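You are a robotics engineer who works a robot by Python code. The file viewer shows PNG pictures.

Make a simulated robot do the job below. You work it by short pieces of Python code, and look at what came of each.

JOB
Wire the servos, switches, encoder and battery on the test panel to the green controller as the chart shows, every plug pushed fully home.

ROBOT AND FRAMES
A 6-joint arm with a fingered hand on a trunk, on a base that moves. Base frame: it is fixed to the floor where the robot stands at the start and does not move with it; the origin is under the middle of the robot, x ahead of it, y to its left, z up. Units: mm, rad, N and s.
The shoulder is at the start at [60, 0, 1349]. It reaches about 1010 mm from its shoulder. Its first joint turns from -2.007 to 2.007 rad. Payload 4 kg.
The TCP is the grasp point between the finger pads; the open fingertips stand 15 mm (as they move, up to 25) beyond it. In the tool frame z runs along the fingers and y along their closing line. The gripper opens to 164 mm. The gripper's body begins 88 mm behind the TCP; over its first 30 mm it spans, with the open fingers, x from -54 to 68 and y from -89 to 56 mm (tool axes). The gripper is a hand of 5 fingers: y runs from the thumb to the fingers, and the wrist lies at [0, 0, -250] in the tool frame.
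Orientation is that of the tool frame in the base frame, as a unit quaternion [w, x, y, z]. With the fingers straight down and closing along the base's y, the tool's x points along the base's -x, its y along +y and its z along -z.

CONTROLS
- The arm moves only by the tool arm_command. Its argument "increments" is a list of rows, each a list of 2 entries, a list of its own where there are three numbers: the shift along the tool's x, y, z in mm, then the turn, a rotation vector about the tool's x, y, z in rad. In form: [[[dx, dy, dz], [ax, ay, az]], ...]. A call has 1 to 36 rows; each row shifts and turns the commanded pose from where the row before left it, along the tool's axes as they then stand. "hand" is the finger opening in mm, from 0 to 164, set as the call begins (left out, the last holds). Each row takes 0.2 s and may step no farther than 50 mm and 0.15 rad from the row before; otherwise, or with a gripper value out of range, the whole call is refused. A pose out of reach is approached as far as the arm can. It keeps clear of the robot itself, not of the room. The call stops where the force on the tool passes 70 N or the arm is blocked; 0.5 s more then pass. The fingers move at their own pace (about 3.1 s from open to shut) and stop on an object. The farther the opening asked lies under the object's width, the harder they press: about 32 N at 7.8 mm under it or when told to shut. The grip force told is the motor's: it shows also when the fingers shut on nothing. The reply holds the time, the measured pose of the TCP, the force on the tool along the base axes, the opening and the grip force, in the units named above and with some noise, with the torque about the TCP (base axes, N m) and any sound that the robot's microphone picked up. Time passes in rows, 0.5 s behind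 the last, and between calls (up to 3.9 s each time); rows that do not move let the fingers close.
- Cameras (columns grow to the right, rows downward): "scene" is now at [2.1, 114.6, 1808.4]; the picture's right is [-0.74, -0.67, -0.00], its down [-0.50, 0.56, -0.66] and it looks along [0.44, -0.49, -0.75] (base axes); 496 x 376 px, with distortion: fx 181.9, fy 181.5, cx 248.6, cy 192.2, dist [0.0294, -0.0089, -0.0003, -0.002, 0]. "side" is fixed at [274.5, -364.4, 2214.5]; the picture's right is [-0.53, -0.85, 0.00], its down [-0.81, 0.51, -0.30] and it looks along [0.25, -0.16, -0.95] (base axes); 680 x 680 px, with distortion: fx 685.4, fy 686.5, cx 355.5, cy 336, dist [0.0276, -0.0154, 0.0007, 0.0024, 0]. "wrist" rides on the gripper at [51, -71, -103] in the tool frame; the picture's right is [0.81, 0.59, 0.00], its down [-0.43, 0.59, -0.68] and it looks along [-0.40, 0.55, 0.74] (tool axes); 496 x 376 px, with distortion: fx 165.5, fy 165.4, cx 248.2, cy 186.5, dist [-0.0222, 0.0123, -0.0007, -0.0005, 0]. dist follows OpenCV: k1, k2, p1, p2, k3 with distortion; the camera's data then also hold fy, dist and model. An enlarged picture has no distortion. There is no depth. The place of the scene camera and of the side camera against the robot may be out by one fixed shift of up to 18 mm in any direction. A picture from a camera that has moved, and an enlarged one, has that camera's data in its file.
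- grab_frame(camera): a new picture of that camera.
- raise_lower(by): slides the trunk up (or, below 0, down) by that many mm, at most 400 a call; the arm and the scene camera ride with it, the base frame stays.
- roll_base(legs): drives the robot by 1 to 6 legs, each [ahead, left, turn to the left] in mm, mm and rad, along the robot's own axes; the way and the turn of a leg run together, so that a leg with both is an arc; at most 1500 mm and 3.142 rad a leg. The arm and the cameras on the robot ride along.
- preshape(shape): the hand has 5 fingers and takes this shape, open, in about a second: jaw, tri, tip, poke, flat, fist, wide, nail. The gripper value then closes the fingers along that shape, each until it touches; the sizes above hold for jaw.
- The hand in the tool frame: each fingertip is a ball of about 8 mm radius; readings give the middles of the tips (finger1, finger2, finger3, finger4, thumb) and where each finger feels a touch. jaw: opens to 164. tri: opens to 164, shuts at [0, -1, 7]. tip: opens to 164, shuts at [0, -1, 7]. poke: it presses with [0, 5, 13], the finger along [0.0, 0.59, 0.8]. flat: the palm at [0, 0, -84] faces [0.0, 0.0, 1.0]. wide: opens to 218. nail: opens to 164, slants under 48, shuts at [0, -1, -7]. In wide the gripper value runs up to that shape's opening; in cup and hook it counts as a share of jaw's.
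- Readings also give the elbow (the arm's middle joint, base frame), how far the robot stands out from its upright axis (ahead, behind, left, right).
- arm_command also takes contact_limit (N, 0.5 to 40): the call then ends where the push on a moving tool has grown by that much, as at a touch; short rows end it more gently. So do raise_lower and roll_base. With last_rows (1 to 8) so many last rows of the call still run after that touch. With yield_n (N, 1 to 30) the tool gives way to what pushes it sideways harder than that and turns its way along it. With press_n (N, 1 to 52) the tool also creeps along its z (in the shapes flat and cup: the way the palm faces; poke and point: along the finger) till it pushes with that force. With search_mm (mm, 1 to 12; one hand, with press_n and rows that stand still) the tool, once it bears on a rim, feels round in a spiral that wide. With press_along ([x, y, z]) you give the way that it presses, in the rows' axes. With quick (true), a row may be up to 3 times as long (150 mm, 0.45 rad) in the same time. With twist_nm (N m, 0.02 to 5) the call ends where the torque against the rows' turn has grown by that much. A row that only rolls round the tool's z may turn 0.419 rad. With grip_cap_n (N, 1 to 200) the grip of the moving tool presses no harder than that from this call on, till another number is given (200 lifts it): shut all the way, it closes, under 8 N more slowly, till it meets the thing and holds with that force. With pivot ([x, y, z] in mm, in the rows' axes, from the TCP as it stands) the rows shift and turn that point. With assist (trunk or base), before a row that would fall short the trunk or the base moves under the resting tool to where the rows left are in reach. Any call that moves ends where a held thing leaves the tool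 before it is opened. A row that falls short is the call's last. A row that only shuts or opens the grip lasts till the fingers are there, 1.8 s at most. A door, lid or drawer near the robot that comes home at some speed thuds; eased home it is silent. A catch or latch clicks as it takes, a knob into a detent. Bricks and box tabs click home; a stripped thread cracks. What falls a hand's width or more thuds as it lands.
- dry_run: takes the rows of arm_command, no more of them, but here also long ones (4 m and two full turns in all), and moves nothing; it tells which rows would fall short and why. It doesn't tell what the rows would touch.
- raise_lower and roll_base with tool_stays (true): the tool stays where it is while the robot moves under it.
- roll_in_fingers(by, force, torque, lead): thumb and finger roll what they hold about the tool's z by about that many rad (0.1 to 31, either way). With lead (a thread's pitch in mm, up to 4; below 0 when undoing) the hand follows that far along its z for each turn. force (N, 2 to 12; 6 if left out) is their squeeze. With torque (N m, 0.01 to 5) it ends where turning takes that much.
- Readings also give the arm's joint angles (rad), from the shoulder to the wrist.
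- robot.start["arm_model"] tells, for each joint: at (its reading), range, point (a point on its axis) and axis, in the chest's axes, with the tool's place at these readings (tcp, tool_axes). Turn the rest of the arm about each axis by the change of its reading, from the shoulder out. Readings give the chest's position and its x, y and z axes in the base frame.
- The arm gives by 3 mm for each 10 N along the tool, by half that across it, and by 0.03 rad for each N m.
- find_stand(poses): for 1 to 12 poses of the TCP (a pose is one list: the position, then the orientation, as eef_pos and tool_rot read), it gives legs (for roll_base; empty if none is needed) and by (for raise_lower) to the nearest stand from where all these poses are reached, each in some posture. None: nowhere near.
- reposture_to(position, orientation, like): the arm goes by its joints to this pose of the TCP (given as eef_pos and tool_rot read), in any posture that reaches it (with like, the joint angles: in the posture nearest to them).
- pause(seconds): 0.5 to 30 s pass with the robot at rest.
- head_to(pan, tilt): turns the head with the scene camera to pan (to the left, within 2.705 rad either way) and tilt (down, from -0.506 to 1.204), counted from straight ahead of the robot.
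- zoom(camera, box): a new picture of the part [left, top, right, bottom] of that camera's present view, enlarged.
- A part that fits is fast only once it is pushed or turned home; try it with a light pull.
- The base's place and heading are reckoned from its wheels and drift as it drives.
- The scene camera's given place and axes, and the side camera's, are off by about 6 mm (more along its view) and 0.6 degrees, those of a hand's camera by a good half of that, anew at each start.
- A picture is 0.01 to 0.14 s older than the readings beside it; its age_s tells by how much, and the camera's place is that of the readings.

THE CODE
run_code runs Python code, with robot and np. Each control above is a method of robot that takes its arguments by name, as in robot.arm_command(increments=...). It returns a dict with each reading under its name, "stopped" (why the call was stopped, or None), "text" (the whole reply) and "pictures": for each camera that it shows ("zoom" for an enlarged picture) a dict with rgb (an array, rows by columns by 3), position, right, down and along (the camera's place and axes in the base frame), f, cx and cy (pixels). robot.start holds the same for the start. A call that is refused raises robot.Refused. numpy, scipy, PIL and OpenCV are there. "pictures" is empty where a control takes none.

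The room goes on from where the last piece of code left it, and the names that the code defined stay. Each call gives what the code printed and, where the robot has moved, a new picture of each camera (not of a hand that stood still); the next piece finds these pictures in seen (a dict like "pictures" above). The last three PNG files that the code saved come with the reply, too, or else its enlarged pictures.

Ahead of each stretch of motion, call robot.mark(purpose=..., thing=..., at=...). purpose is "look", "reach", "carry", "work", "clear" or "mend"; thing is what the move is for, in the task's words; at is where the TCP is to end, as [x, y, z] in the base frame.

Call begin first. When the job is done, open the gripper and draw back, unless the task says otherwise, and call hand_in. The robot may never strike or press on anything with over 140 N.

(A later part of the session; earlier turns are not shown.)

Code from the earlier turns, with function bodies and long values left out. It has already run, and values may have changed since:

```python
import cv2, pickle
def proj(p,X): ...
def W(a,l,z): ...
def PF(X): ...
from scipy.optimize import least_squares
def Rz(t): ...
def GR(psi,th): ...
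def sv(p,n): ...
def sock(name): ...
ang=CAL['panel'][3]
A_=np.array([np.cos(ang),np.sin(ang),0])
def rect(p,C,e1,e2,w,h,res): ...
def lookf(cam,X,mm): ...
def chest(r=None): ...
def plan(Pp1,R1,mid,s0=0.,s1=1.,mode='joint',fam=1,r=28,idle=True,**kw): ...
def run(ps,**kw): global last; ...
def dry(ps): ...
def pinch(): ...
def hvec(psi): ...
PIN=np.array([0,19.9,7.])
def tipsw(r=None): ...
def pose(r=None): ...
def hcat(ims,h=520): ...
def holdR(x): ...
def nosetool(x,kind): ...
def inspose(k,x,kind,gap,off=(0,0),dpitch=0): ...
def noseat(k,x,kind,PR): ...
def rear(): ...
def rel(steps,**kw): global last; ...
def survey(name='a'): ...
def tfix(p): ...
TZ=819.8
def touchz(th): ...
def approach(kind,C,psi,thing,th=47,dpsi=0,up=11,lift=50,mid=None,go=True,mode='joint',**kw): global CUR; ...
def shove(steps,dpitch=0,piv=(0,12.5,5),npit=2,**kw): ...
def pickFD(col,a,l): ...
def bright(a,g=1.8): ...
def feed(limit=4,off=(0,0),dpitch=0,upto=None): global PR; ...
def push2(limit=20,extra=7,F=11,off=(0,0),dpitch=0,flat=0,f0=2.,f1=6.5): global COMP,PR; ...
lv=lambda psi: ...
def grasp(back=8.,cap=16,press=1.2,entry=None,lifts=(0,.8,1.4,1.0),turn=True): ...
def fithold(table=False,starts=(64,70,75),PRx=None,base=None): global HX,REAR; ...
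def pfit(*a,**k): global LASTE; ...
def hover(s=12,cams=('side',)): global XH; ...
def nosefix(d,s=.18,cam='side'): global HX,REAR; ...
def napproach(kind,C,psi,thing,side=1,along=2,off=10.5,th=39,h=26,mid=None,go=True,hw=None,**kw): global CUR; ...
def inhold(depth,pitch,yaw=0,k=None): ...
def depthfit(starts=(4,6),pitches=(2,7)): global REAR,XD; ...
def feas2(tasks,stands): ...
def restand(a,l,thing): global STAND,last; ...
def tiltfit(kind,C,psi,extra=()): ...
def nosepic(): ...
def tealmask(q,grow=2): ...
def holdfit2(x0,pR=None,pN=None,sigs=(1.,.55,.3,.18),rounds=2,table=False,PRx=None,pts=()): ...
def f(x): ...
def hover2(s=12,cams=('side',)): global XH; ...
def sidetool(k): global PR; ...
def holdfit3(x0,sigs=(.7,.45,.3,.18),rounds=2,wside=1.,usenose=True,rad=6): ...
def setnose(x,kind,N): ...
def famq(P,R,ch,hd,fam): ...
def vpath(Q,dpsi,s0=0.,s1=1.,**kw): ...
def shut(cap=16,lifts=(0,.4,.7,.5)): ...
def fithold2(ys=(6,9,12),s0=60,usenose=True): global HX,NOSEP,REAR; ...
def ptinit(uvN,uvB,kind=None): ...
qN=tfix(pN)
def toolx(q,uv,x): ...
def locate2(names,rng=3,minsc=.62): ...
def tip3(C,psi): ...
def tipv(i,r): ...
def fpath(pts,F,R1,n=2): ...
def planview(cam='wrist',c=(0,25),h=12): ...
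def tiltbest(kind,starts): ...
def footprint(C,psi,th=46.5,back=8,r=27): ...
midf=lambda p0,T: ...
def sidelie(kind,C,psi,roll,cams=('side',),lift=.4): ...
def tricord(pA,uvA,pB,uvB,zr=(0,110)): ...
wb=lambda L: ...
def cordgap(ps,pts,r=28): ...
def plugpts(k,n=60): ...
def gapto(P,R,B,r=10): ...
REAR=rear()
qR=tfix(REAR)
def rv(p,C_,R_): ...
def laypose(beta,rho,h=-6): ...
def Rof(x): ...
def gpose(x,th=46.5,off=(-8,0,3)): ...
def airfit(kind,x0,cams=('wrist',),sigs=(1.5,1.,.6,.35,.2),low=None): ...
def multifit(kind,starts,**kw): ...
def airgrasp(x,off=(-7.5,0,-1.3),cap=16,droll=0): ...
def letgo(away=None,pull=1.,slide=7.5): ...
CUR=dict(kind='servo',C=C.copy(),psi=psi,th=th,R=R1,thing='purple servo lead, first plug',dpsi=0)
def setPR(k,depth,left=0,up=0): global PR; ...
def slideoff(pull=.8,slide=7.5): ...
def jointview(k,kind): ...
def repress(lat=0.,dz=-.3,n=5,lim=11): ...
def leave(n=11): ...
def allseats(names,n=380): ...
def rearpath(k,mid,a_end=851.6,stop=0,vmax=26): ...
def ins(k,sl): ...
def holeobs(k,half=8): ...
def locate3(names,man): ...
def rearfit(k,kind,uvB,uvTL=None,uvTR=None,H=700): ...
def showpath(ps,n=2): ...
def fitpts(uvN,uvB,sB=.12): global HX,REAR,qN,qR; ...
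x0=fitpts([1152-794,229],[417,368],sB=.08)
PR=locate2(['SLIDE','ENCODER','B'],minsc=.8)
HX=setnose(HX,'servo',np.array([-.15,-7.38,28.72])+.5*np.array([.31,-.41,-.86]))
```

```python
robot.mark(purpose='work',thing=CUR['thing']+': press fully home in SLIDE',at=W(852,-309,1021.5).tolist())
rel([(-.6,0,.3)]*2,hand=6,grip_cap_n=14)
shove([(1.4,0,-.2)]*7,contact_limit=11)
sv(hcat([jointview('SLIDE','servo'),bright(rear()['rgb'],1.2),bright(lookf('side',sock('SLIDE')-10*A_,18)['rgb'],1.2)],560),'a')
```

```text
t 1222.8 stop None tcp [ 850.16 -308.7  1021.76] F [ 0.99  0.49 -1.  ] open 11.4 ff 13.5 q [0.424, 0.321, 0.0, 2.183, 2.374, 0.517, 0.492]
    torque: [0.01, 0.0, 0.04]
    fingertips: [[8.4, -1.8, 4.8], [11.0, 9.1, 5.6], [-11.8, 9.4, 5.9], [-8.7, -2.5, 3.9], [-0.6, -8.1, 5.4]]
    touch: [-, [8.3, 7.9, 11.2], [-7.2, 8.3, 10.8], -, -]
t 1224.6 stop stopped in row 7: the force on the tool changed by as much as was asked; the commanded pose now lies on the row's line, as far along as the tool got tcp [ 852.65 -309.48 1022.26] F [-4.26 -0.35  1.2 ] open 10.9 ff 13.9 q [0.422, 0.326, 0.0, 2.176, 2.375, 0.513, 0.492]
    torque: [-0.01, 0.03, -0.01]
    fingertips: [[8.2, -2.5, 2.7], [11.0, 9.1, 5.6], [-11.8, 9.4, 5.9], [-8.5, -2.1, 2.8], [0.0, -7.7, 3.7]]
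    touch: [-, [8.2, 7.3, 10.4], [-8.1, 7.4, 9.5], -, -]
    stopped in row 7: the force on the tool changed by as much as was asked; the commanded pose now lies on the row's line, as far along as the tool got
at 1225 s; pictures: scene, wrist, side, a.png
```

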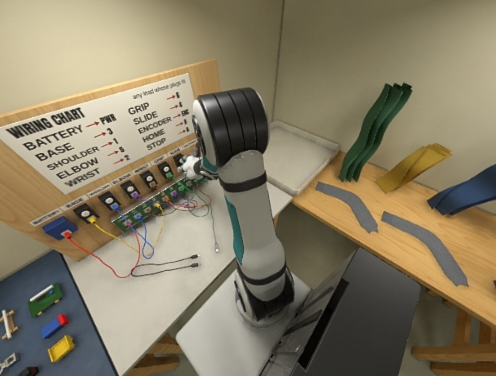

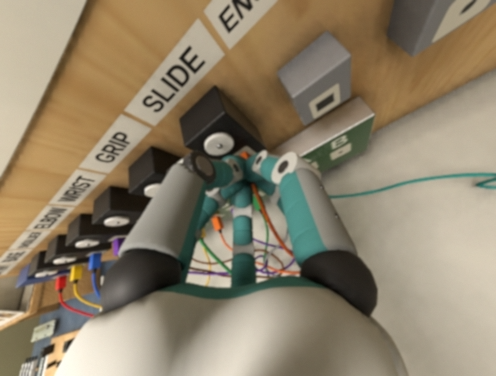

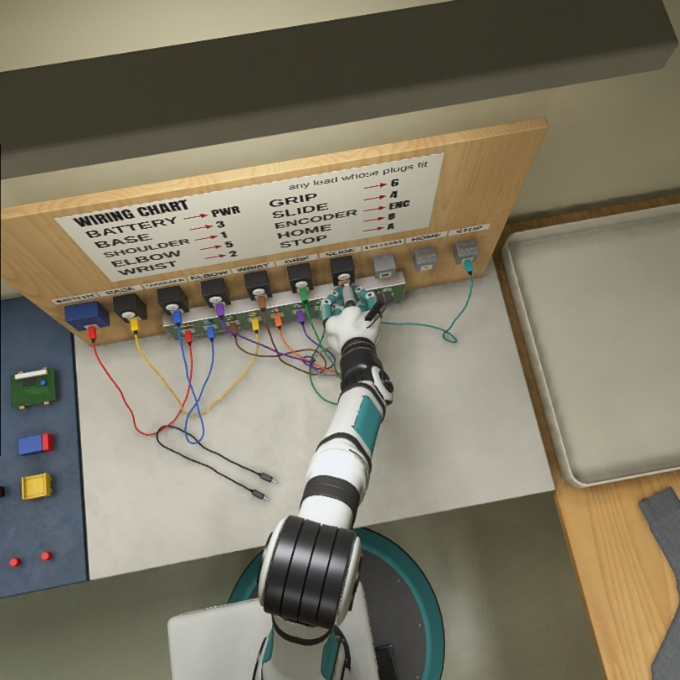

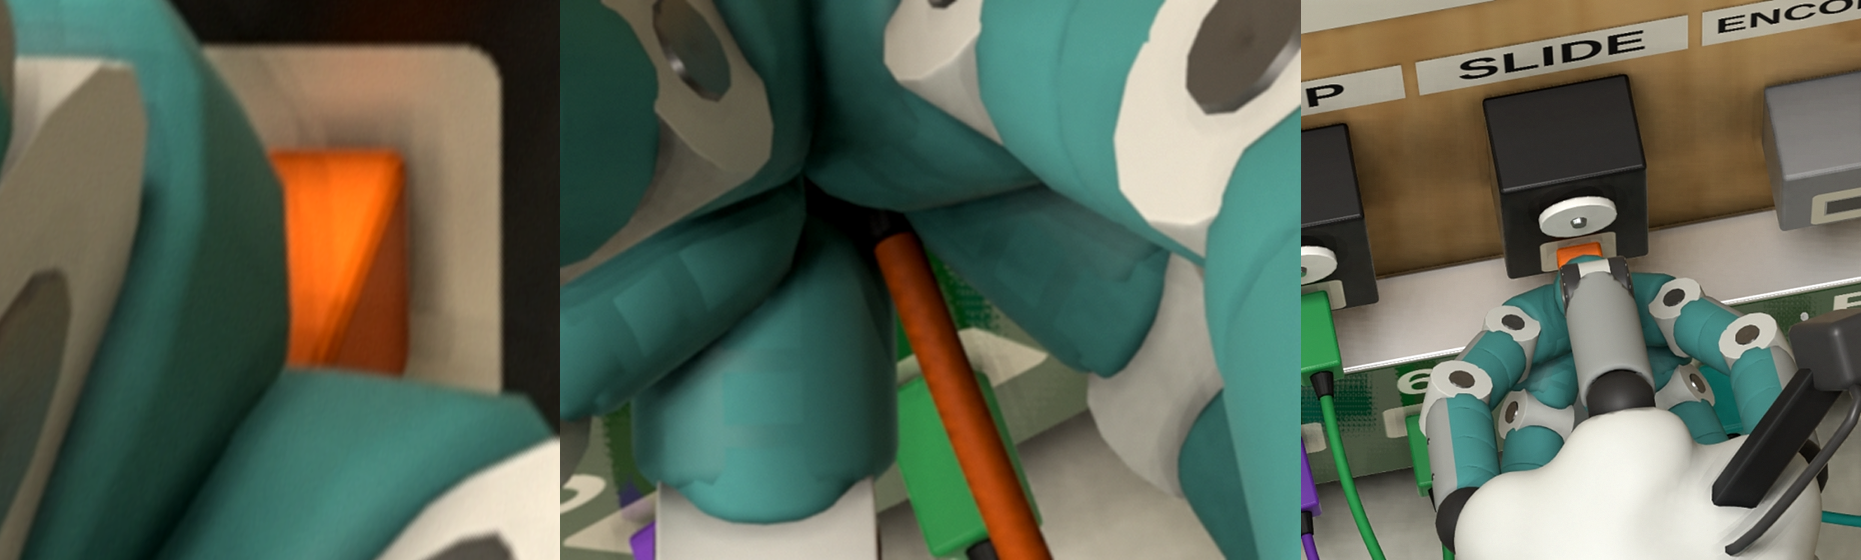

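```python
robot.mark(purpose='clear',thing=CUR['thing'],at=W(792,-309,1068).tolist())
rel([(-1,0,0),(-1,0,0),(-1.5,0,0),(-3,0,0),(-5,0,0),(-8,0,3),(-14,0,12),(-15,0,18),(-10,0,14)],hand=35,grip_cap_n=16)
sv(allseats(['SLIDE','GRIP','WRIST','4','5']),'a')
FD=survey('b')
C,psi,im=pickFD('blk',542,-69)
print(PF(C),np.degrees(psi-ang));sv(im,'c')
```

```text
t 1226.9 stop None tcp [ 794.42 -308.16 1067.67] F [-0.42 -0.59  0.2 ] open 34.9 ff 0.2 q [0.485, 0.108, 0.0, 2.32, 2.176, 0.496, 0.663]
    torque: [0.0, 0.03, 0.02]
    fingertips: [[23.9, -7.9, 6.7], [14.7, 21.7, 6.3], [-15.5, 20.4, 6.8], [-24.4, -7.9, 7.1], [0.0, -25.8, 6.4]]
SLIDE gap -0.38 top edge -0.21 pitch, yaw [2.4 0.2] 0.2
GRIP gap 0.26 top edge 0.18 pitch, yaw [-0.9  1.6] 0.19
WRIST gap -0.16 top edge 0.07 pitch, yaw [3.1 0.7] 0.19
4 gap 0.27 top edge 0.72 pitch, yaw [4.8 2. ] 0.22
5 gap 0.47 top edge 0.61 pitch, yaw [2.4 4.7] 0.17
0 red [894.  32.] 3
1 blk [ 940. -243.] -45
2 blk [ 877. -150.] -130
3 blk [ 873. -223.] 173
4 blk [ 864. -366.] -144
5 blk [ 797. -231.] 172
6 blk [ 768. -222.] 74
7 blk [571. -90.] -122
8 blk [542. -69.] -125
9 yel [ 894. -113.] 2
10 blue [894. -16.] 2
11 brown [ 939. -134.] 6
12 green [ 940. -227.] 4
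13 green [ 895. -258.] -6
14 purp [939. -42.] 2
15 purp [ 894. -211.] 4
side fit [540.47 -68.09 825.5 ] -127.8 [(6159, 0.165)]
[540.47 -68.09 825.5 ] -127.78239808100668
at 1227 s; pictures: scene, wrist, side, a.png, b.png, c.png
```

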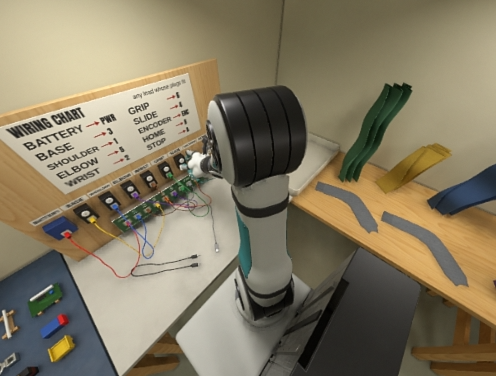

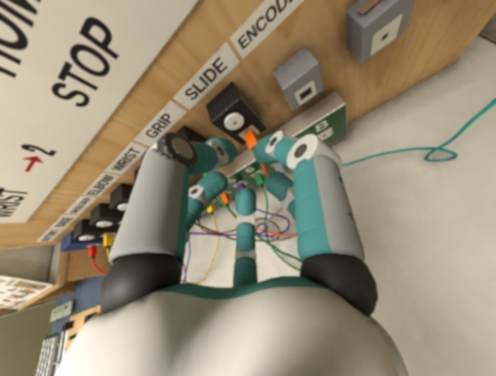

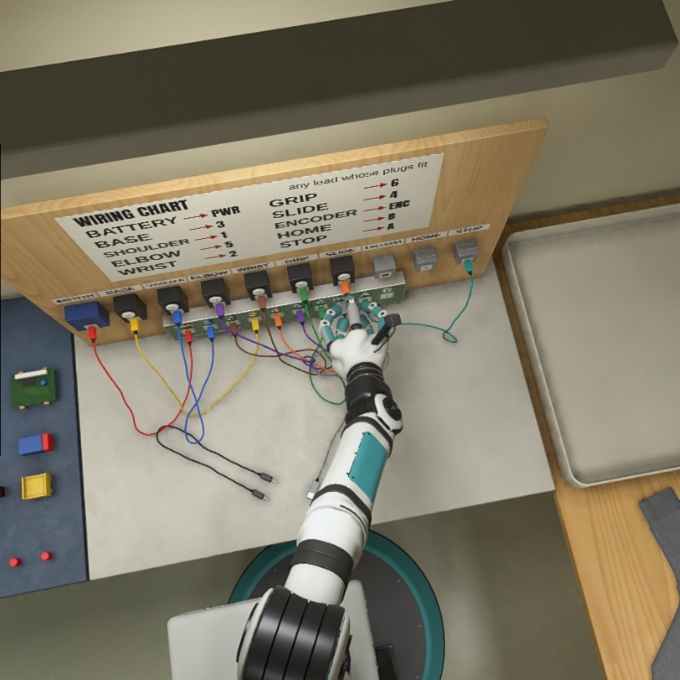

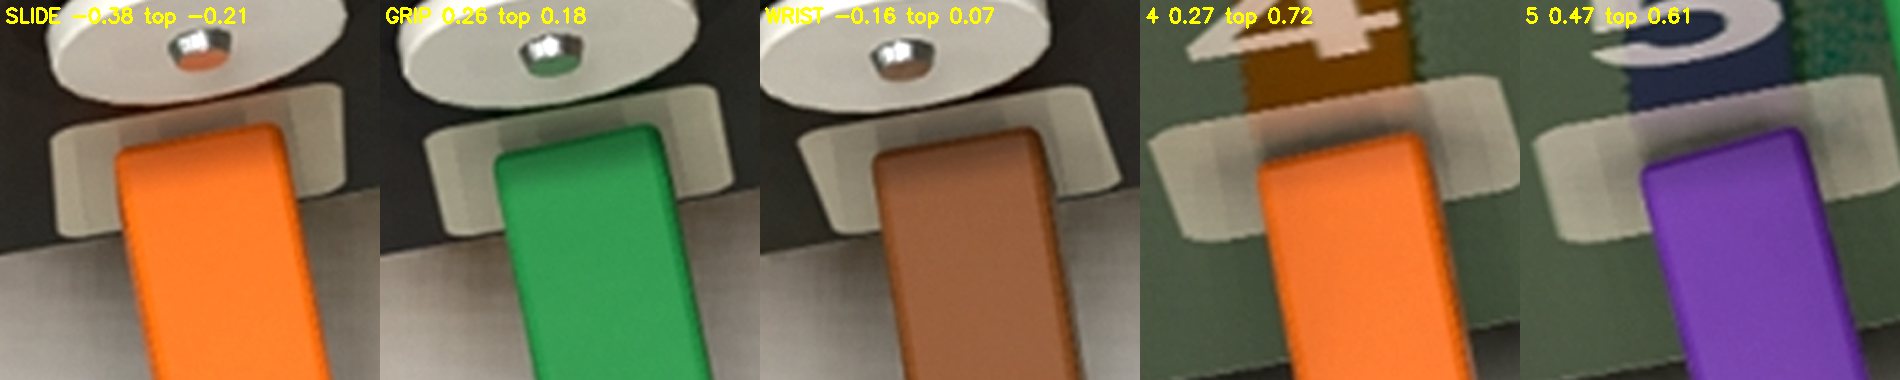

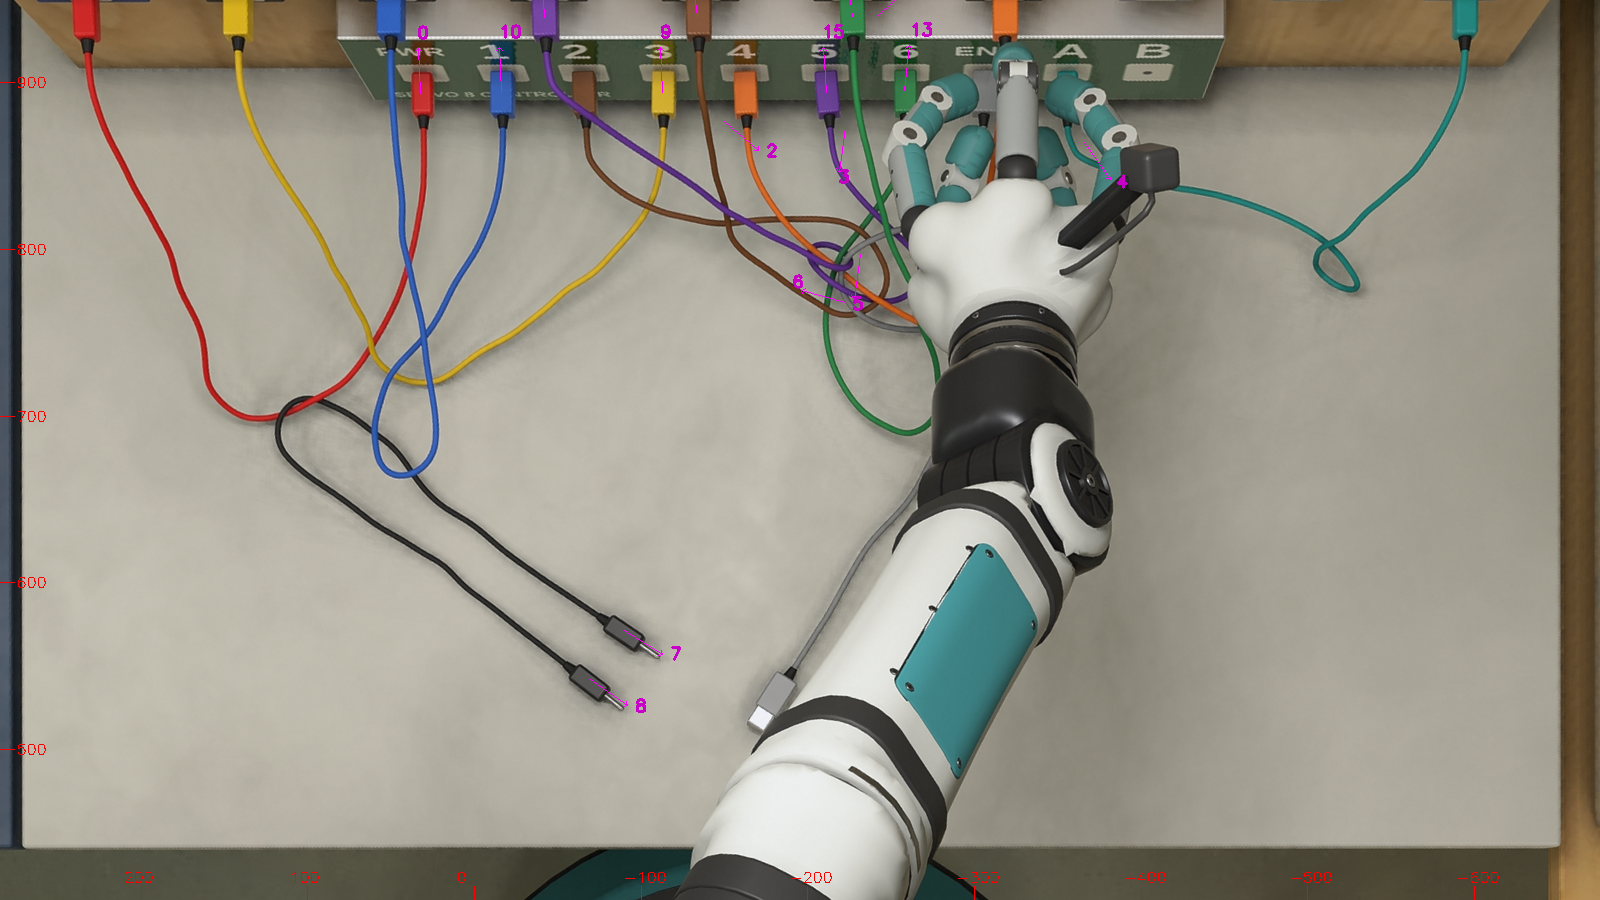

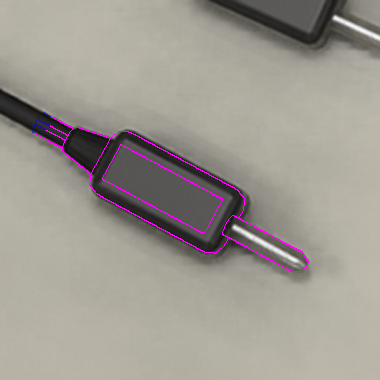

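```python
print([j.get('range') for j in robot.start['arm_model']['joints']] if isinstance(robot.start['arm_model'],dict) and 'joints' in robot.start['arm_model'] else robot.start['arm_model'])
for fam in '-+':
    ps=approach('jack',C,psi,'black lead, first plug',th=46.5,fam=fam,mid=[W(720,-250,1070),W(570,-70,990)],s0=.0,s1=.85,go=False);showpath(ps,3)
ch,hd=chest()
for th in (44,46.5,49):
    R1=GR(psi,np.radians(th));G=C-8*hvec(psi);G[2]=touchz(np.radians(th));print(th,famq(G-R1@PIN,R1,ch,hd,'-').round(3))
```

```text
{'at': [1.75004, 0.08936, 0.0, 1.95145, -0.00017, 1.1006, 2.96252], 'range': [[-1.95477, 1.95477], [-0.31416, 2.70526], [0.0, 0.0], [0.03491, 2.56563], [-2.86234, 2.86234], [-1.41372, 1.41372], [-3.00197, 3.00197]], 'point': [[60.7, 0.6, -99.7], [60.8, 0.7, 0.3], [59.1, -8.6, 105.7], [48.4, -68.3, 348.2], [24.7, -199.2, 324.4], [-19.0, -440.4, 200.0], [-19.1, -440.4, 130.0]], 'axis': [[-0.0006, -0.0005, -1.0], [0.984, -0.1782, -0.0005], [0.0, 0.0, 0.0], [0.984, -0.1782, -0.0005], [-0.1592, -0.8775, -0.4525], [0.984, -0.1782, -0.0006], [-0.0007, -0.0005, -1.0]], 'slides': [False, False, False, False, False, False, False], 'tcp': [-19.2, -440.5, -50.0], 'tool_axes': [[-1.0, 0.0, 0.0007], [0.0, 1.0, -0.0005], [-0.0007, -0.0005, -1.0]]}
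plan: 26 rows, margin 0.05 (end 0.05), max dq 0.04, table 9.7 (mid 52.4), panel 59.6, pitch -30..11, q end [-0.47  0.65  0.    2.05  2.81 -1.22  2.95]
every row is in reach
[ 792. -306. 1068.] wrist [ 574. -299. 1192.] head -2 slant 60
[ 762. -282. 1070.] wrist [ 560. -255. 1215.] head -8 slant 55
[ 727. -253. 1062.] wrist [ 550. -207. 1233.] head -15 slant 47
[ 693. -222. 1047.] wrist [ 550. -163. 1243.] head -23 slant 38
[ 658. -190. 1027.] wrist [ 562. -118. 1246.] head -37 slant 29
[ 623. -156. 1002.] wrist [ 588.  -69. 1234.] head -68 slant 22
[ 592. -122.  972.] wrist [ 627.  -12. 1194.] head -107 slant 27
[565. -89. 933.] wrist [ 664.   48. 1117.] head -126 slant 43
[542. -68. 866.] wrist [ 653.   75. 1038.] head -128 slant 47
plan: 39 rows, margin 0.07 (end 0.20), max dq 0.04, table 9.7 (mid 52.4), panel 59.6, pitch -32..11, q end [-0.47  0.65  0.    2.05 -0.33  1.22 -0.19]
every row is in reach
[ 792. -306. 1068.] wrist [ 574. -303. 1190.] head -1 slant 61
[ 767. -279. 1071.] wrist [ 552. -305. 1196.] head 7 slant 60
[ 738. -248. 1066.] wrist [ 538. -308. 1203.] head 17 slant 57
[ 710. -220. 1057.] wrist [ 536. -312. 1212.] head 28 slant 52
[ 683. -195. 1046.] wrist [ 548. -310. 1221.] head 41 slant 45
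[ 659. -173. 1033.] wrist [ 571. -300. 1230.] head 55 slant 38
[ 637. -156. 1019.] wrist [ 602. -278. 1235.] head 74 slant 30
[ 617. -141. 1005.] wrist [ 635. -241. 1234.] head 100 slant 24
[ 601. -127.  991.] wrist [ 665. -190. 1224.] head 135 slant 21
[ 587. -115.  975.] wrist [ 686. -127. 1204.] head 173 slant 24
[ 575. -103.  957.] wrist [ 693.  -55. 1173.] head -158 slant 31
[565. -90. 936.] wrist [ 684.   20. 1127.] head -137 slant 40
[546. -71. 884.] wrist [ 657.   72. 1056.] head -128 slant 47
44 [-0.47  0.65  0.    2.07  2.81 -1.16  2.95]
46.5 [-0.47  0.68  0.    2.04  2.81 -1.2   2.96]
49 [-0.48  0.71  0.    2.01  2.8  -1.25  2.96]
at 1227 s; pictures: scene, wrist, side
```

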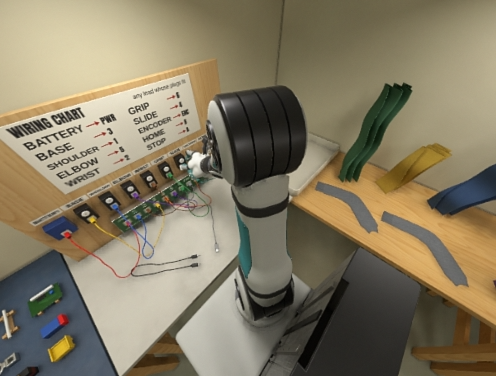

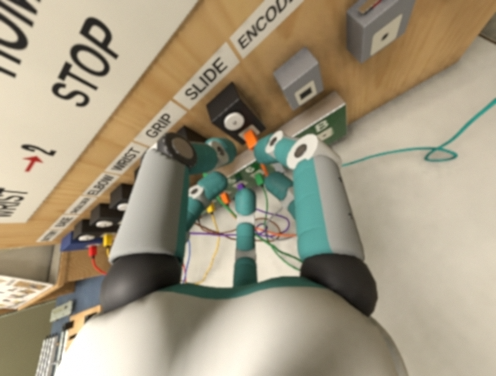

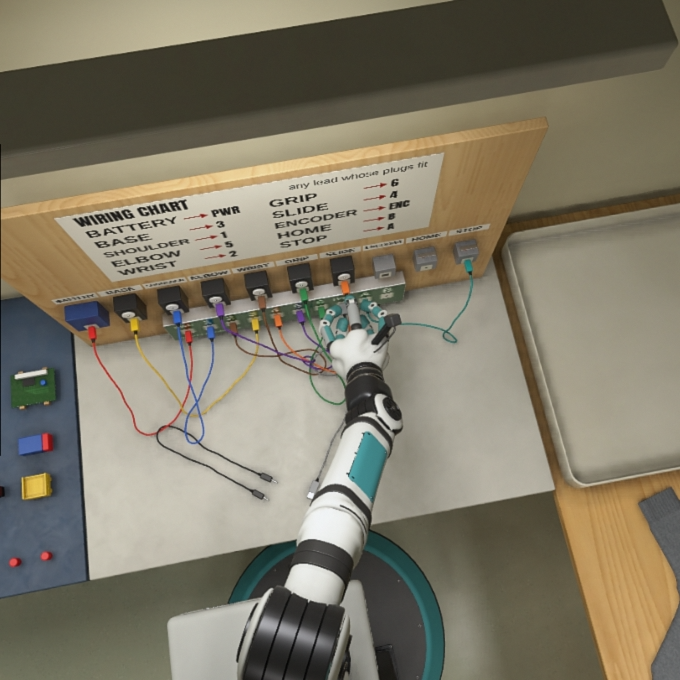

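```python
ps=approach('jack',C,psi,'black lead, first plug',th=46.5,dpsi=1.5,fam='-',mid=[W(720,-250,1070),W(570,-70,990)],s0=.0,s1=.85,go=True)
x,im=tiltfit('jack',CUR['C'],CUR['psi']);CUR.update(C=x[:3],psi=x[3])
sv(hcat([im,footprint(CUR['C'],CUR['psi'])],600),'a')
```

```text
plan: 25 rows, margin 0.06 (end 0.06), max dq 0.04, table 9.7 (mid 52.4), panel 59.6, pitch -30..11, q end [-0.48  0.65  0.    2.06  2.79 -1.21  2.94]
every row is in reach
t 1233.2 stop None tcp [541.05 -70.36 860.51] F [-0.36 -0.46  0.6 ] open 34.9 ff 0.1 q [-0.476, 0.642, 0.0, 2.061, 2.794, -1.208, 2.934]
    torque: [-0.01, -0.03, -0.01]
    fingertips: [[23.9, -7.9, 6.7], [14.7, 21.7, 6.3], [-15.5, 20.4, 6.8], [-24.3, -7.5, 7.1], [0.0, -25.8, 6.4]]
plug [542.19 -67.26 825.5 ] -130.3 [(4196, 0.235)]
f2 [ -6.29 -14.32  15.02] f3 [-7.16 15.89 15.52] pinch [-4.66  0.53 16.75]
plug [543.77 -60.74 830.43] head, nose down, roll [-124.29   21.47   -7.26] [(3569, 0.245)] [0.15 0.21 0.34] [0.51 0.82 3.67]
f2 [ -1.48 -11.22  10.09] f3 [ 0.81 18.92 10.6 ] pinch [ 1.69  3.38 11.82]
at 1233 s; pictures: scene, wrist, side, a.png
```

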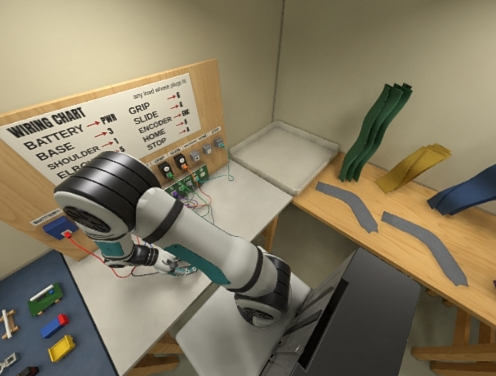

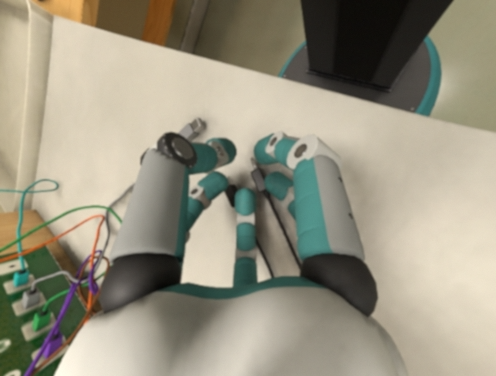

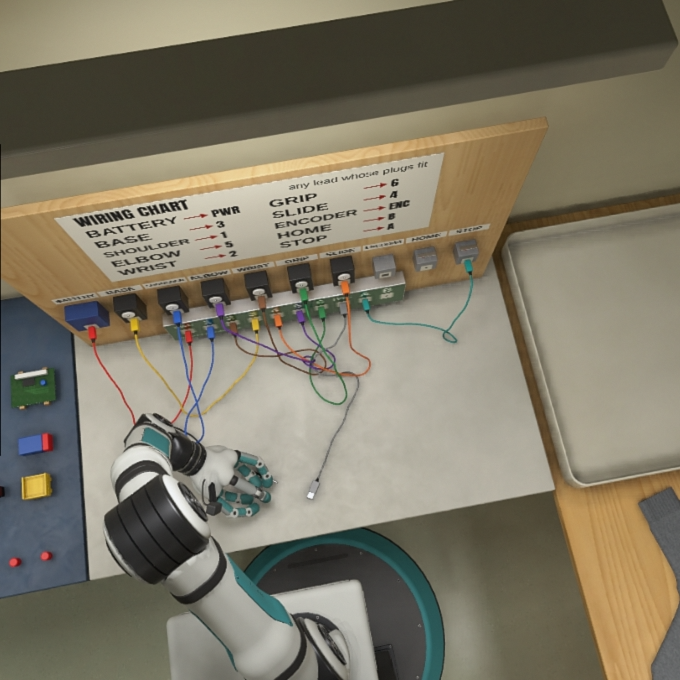

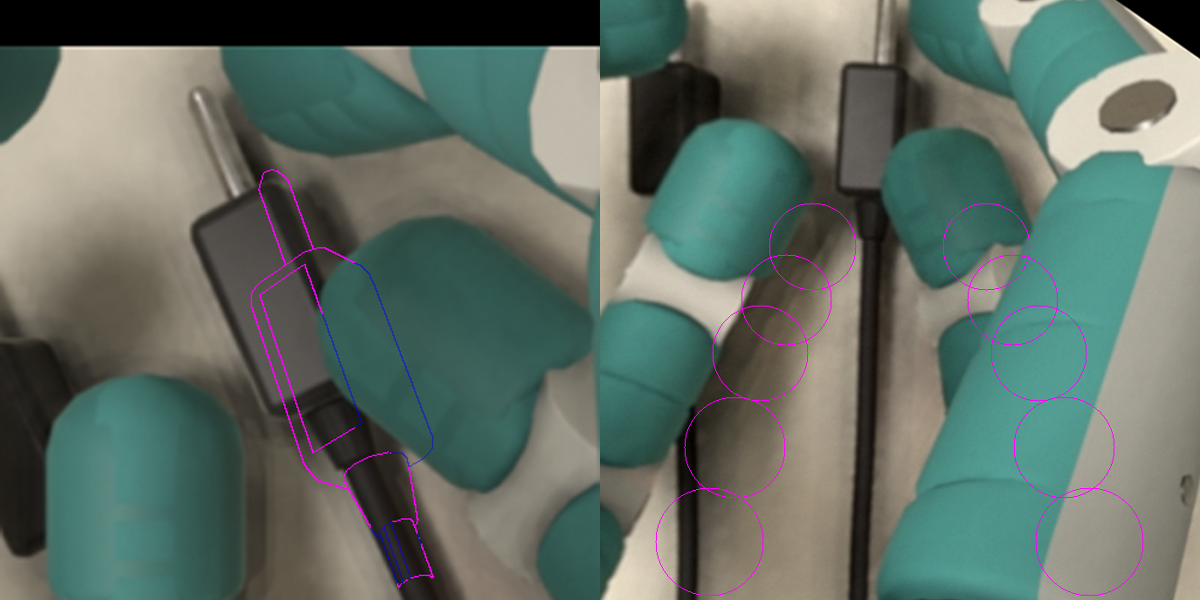

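```python
def topgrid(C,psi,h,half=30,res=.07):
    C0=np.r_[C[:2],TZ+h];p=lookf('wrist',C0,32);im,xs,ys=rect(p,C0,-lv(psi),-hvec(psi),2*half,2*half,res);im=bright(im,1.5)
    px=lambda x,y:(int(round((x-xs[0])/res)),int(round((y-ys[0])/res)))
    return im,px
im,px=topgrid(C,psi,11.2)
cv2.rectangle(im,px(-4.3,-10.8),px(4.3,10.8),(255,0,255),1);cv2.drawMarker(im,px(0,0),(255,0,255));print(px(0,0),1/.07)
im2,px=topgrid(C,psi,5.7)
cv2.rectangle(im2,px(-1.65,-26),px(1.65,-12),(255,0,255),1);cv2.drawMarker(im2,px(0,18.6),(255,0,255))
sv(np.hstack([im,im2]),'a')
```

```text
(428, 428) 14.285714285714285
at 1233 s; pictures: a.png
```

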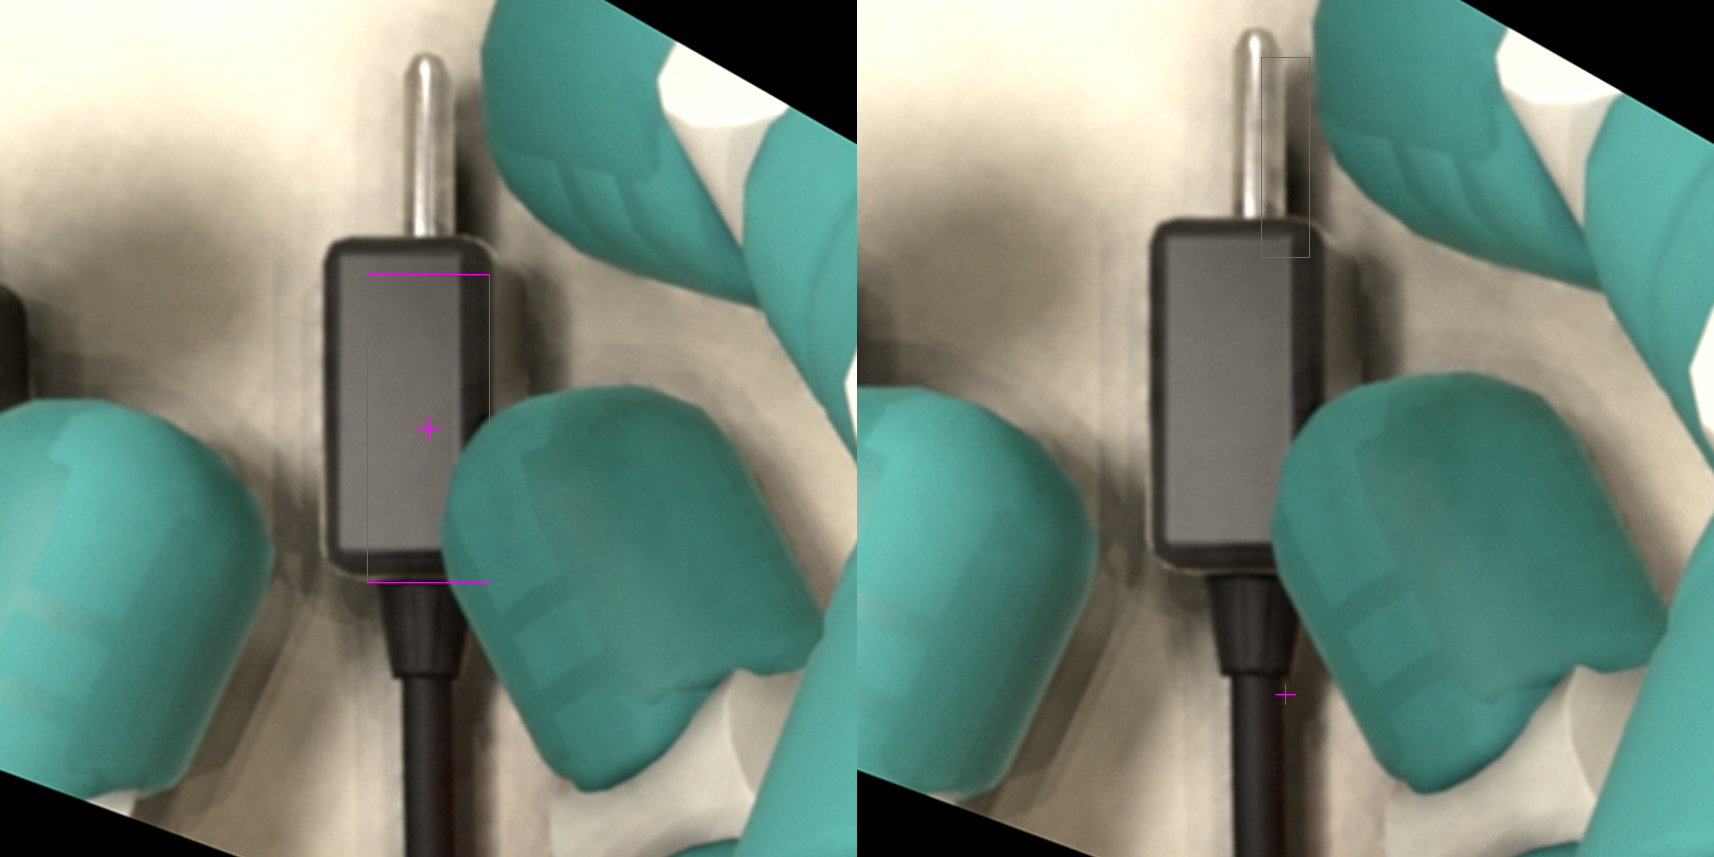

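```python
Cb=C+1.85*hvec(psi)+1.95*lv(psi);CUR.update(C=Cb,psi=psi)
t=(tipsw()-Cb)@Rz(psi);print(t[1],t[2],(pinch()-Cb)@Rz(psi))
grasp(back=7.6,cap=16,press=.7,lifts=(0,.4,.7,.5),turn=False)
sv(hcat([bright(rear()['rgb'],1.3),nosepic()],600),'a')
```

```text
[-10.47 -15.14  15.02] [-10.02  15.09  15.52] [-8.2  -0.37 16.75]
t 1234.2 stop None tcp [539.79 -69.76 847.26] F [ 0.11 -0.28  1.9 ] open 34.7 ff 0.0 q [-0.475, 0.674, 0.0, 2.054, 2.789, -1.185, 2.943]
    torque: [0.02, -0.02, -0.04]
    fingertips: [[23.9, -7.9, 6.7], [15.3, 18.2, 5.8], [-14.8, 18.4, 6.4], [-24.3, -7.5, 7.1], [0.0, -25.8, 6.4]]
    touch: [-, [14.0, 27.2, 10.8], [-15.6, 26.8, 12.3], -, -]
t 1240.3 stop None tcp [540.56 -69.53 848.74] F [ 0.67 -0.06  0.4 ] open 13.8 ff 15.9 q [-0.475, 0.67, 0.0, 2.058, 2.789, -1.187, 2.943]
    torque: [0.03, -0.02, -0.03]
    fingertips: [[7.9, -3.9, 3.2], [10.7, 7.9, 5.7], [-10.9, 7.8, 5.5], [-8.0, -2.2, 3.9], [-0.1, -10.0, 4.9]]
    touch: [-, [8.3, 5.4, 5.2], [-7.1, 5.9, 5.3], -, -]
pinch height 10.680453508542087
at 1242 s; pictures: scene, wrist, side, a.png
```

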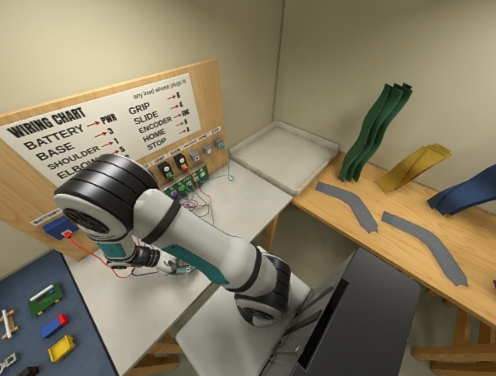

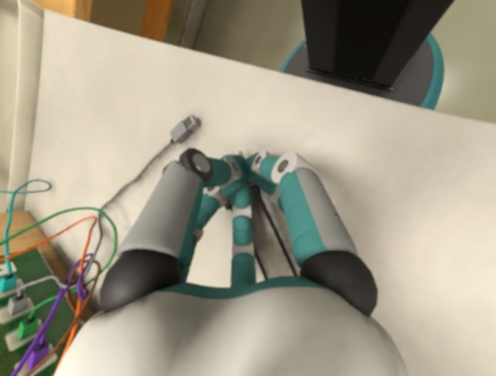

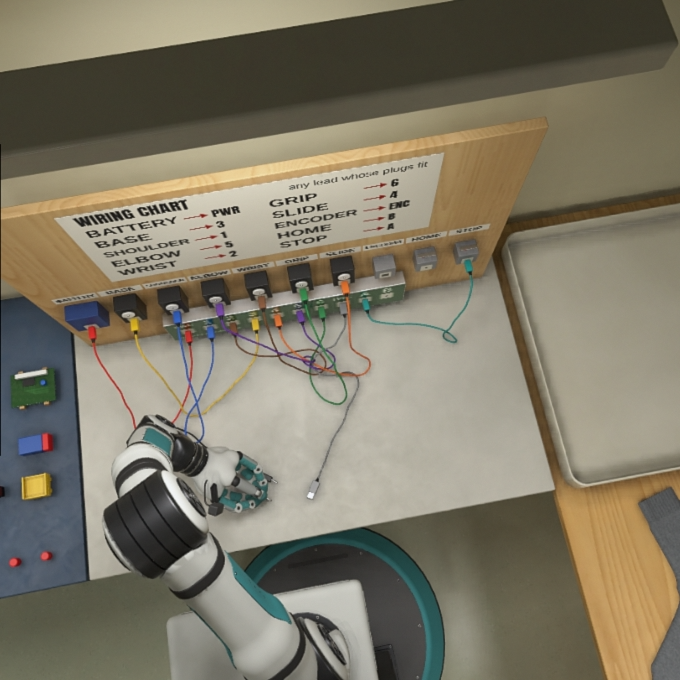

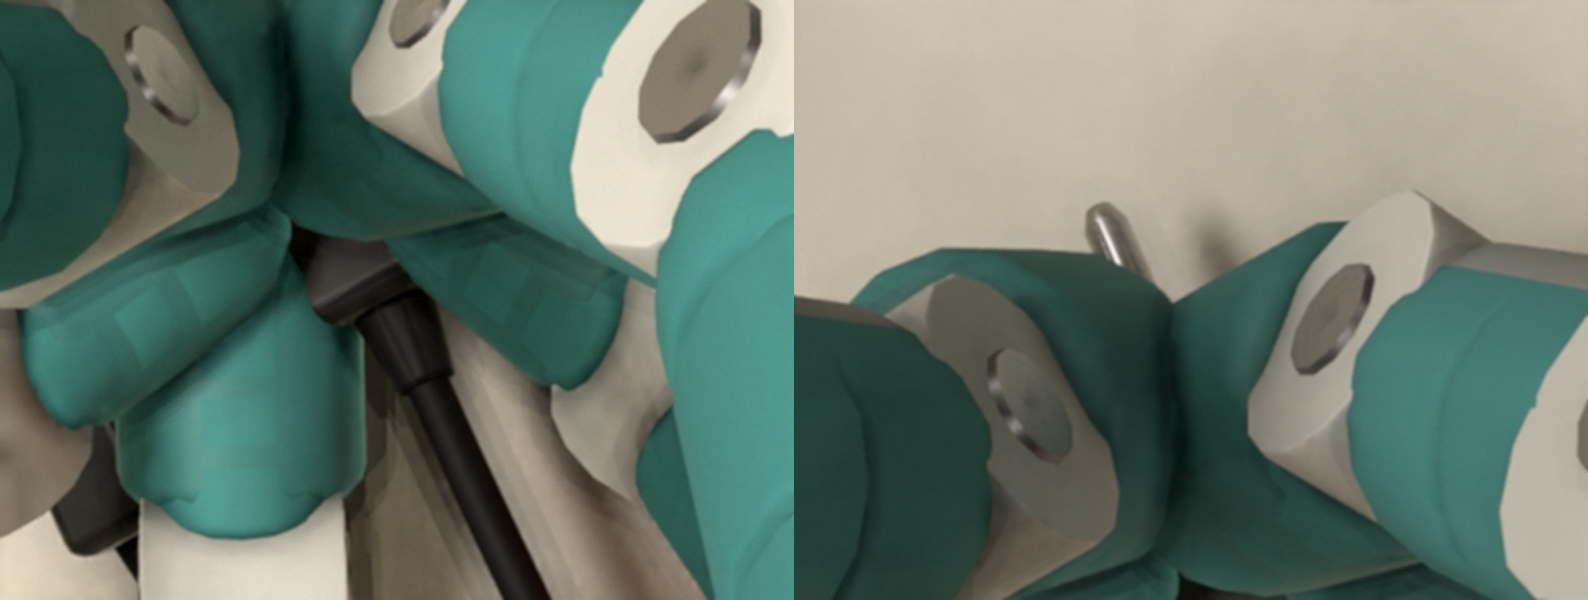

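```python
def fitjack(uvN,uvB,sN=.25,sB=.1):
    global REAR,qR,qN,HX
    REAR=rear();pN=nosepic();qR=tfix(REAR);qN=tfix(pN);uvN=np.array(uvN)/1.6;uvB=np.array(uvB)/1.6
    def f(x):
        C_,R_=x[:3],holdR(x)
        return np.r_[(proj(qN,C_+R_@[24.5,0,0])-uvN)/3,(proj(qR,C_+R_@[-18.6,0,0])-uvB)/3,(x[0]-.1)/.5,x[3]/.03,x[5]/.04]
    x0=least_squares(f,np.r_[0,6,13,0,.9,0]).x;print('init',x0[:3],np.degrees(x0[3:]),nosetool(x0,'jack'),f(x0))
    x1,ims=holdfit2(x0,REAR,pN,sigs=(.35,.3,.25,.18),pts=[(qN,[24.5,0,0],uvN,sN),(qR,[-18.6,0,0],uvB,sB)]);HX=x1.copy();HX[3]=0;sv(hcat([bright(i,1.3) for i in ims],600),'a');return x0
x0=fitjack([1102-794,219],[426,380])
R1=GR(ang+np.radians(-100),np.radians(48));p0=pinch()
ps=plan(W(545,-320,TZ+55),R1,[p0+W(-5,-12,45)-W(0,0,0),W(530,-200,TZ+58)],s0=.1,s1=1.,fam='-',idle=False,r=14,vmax=20);dry(ps);showpath(ps,2)
```

```text
init [ 0.1   5.63 12.21] [-0.   49.58 -0.02] [  0.11 -11.23  32.01] [-0.    0.   -0.   -0.    0.   -0.   -0.01]
hold [ 1.01  4.13 10.13] roll,slant,yaw [ 2.08 54.65  2.08] nose [  0.07 -10.9   31.32] priors [ 2.39  0.49  2.26 -1.   -0.69] [(3461, 0.176), (1153, 0.119)] low 11.98 sd [0.08 0.12 0.18] [1.55 0.27 0.13]
plan: 17 rows, margin 0.06 (end 0.11), max dq 0.01, table 4.1 (mid 16.3), panel 155.6, pitch -4..-1, q end [ 0.04  0.39  0.    2.46  1.94 -0.91  2.77]
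every row is in reach
[540. -71. 852.] wrist [ 647.   75. 1025.] head -126 slant 46
[538. -89. 871.] wrist [ 630.   65. 1044.] head -121 slant 46
[ 536. -125.  883.] wrist [ 598.   47. 1054.] head -110 slant 47
[ 535. -163.  890.] wrist [ 577.   18. 1057.] head -103 slant 48
[ 536. -201.  893.] wrist [ 565.  -16. 1058.] head -99 slant 49
[ 537. -239.  894.] wrist [ 562.  -53. 1059.] head -98 slant 49
[ 539. -278.  894.] wrist [ 565.  -93. 1060.] head -98 slant 48
[ 542. -313.  894.] wrist [ 572. -130. 1061.] head -99 slant 48
[ 544. -327.  893.] wrist [ 576. -144. 1061.] head -100 slant 48
at 1247 s; pictures: scene, wrist, side, a.png
```

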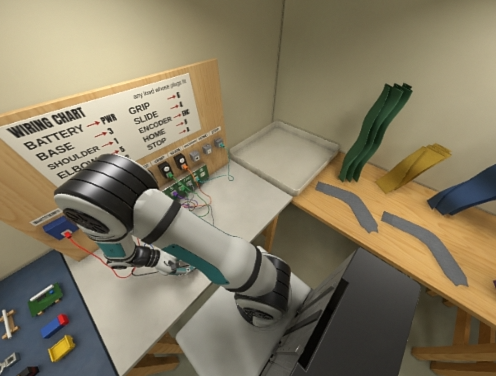

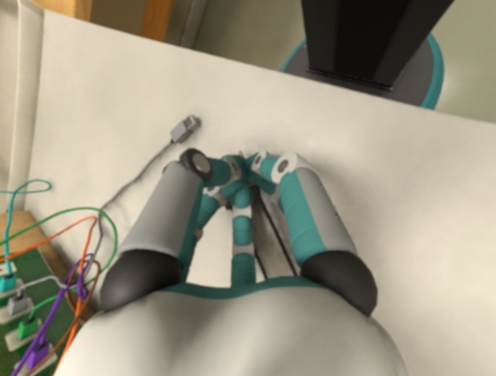

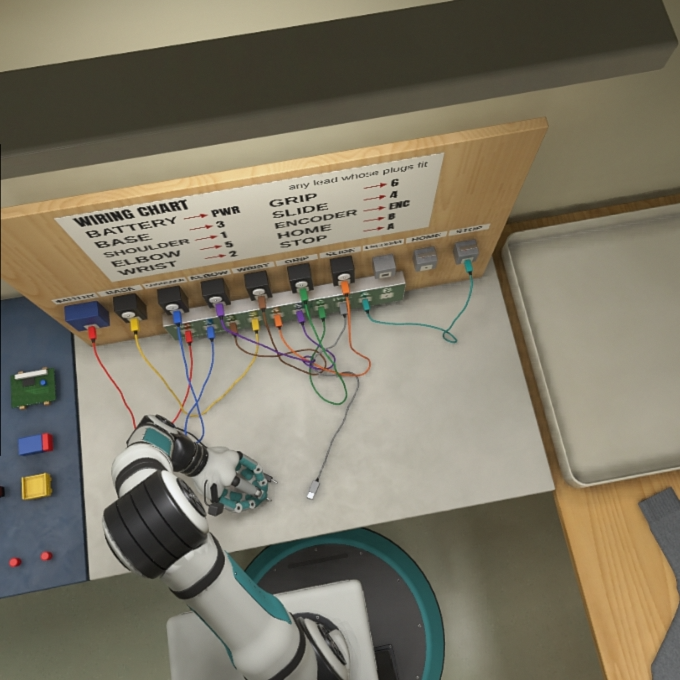

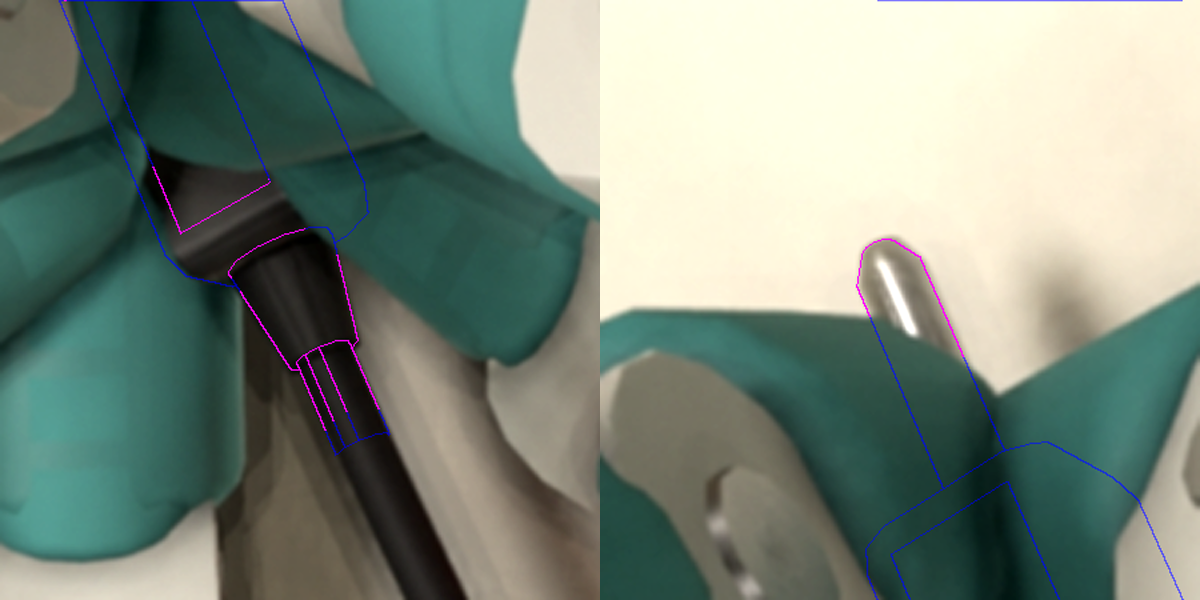

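```python
HX=(HX+x0)/2;HX[3]=0;H0=HX.copy();CUR['k']='B'
R1=GR(ang+np.radians(-100),np.radians(48));p0=pinch()
ps=plan(W(565,-305,TZ+50),R1,[p0+W(-3,-8,48)-W(0,0,0),W(548,-190,TZ+55)],s0=.1,s1=1.,fam='-',idle=False,r=14,vmax=20)
if dry(ps):
    robot.mark(purpose='carry',thing='black lead, first plug to socket B (drawing the lead out of the red loop)',at=inspose('B',HX,'jack',-14)[0].tolist());run(ps)
FD=survey('b')
sv(hcat([bright(lookf('side',W(690,70,TZ),75)['rgb'],1.1),bright(lookf('scene',W(690,70,TZ),90)['rgb'],1.1)],700),'a')
```

```text
plan: 16 rows, margin 0.06 (end 0.17), max dq 0.01, table 4.1 (mid 17.0), panel 155.6, pitch -4..-2, q end [-0.    0.43  0.    2.4   1.99 -0.93  2.75]
every row is in reach
t 1252.7 stop None tcp [ 563.79 -312.57  887.88] F [0.27 0.42 0.  ] open 13.8 ff 16.1 q [-0.005, 0.438, 0.0, 2.389, 1.991, -0.935, 2.758]
    torque: [0.01, -0.02, -0.02]
    fingertips: [[7.9, -3.9, 3.2], [10.7, 7.9, 5.7], [-10.9, 7.8, 5.5], [-8.0, -2.2, 3.9], [-0.1, -10.0, 4.9]]
    touch: [-, [8.2, 6.3, 5.3], [-6.8, 7.0, 4.9], -, -]
0 red [894.  32.] 2
1 blk [ 941. -243.] -47
2 blk [ 877. -150.] -129
3 blk [ 876. -126.] 126
4 blk [ 873. -223.] 170
5 blk [ 768. -222.] 74
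6 teal [ 895. -356.] 0
7 blue [894. -16.] 2
8 brown [ 939. -134.] 5
9 grey [707. -50.] -42
10 green [ 940. -227.] 5
11 green [ 895. -258.] 0
12 purp [939. -42.] 2
13 purp [ 894. -211.] 4
at 1268 s; pictures: scene, wrist, side, b.png, a.png
```

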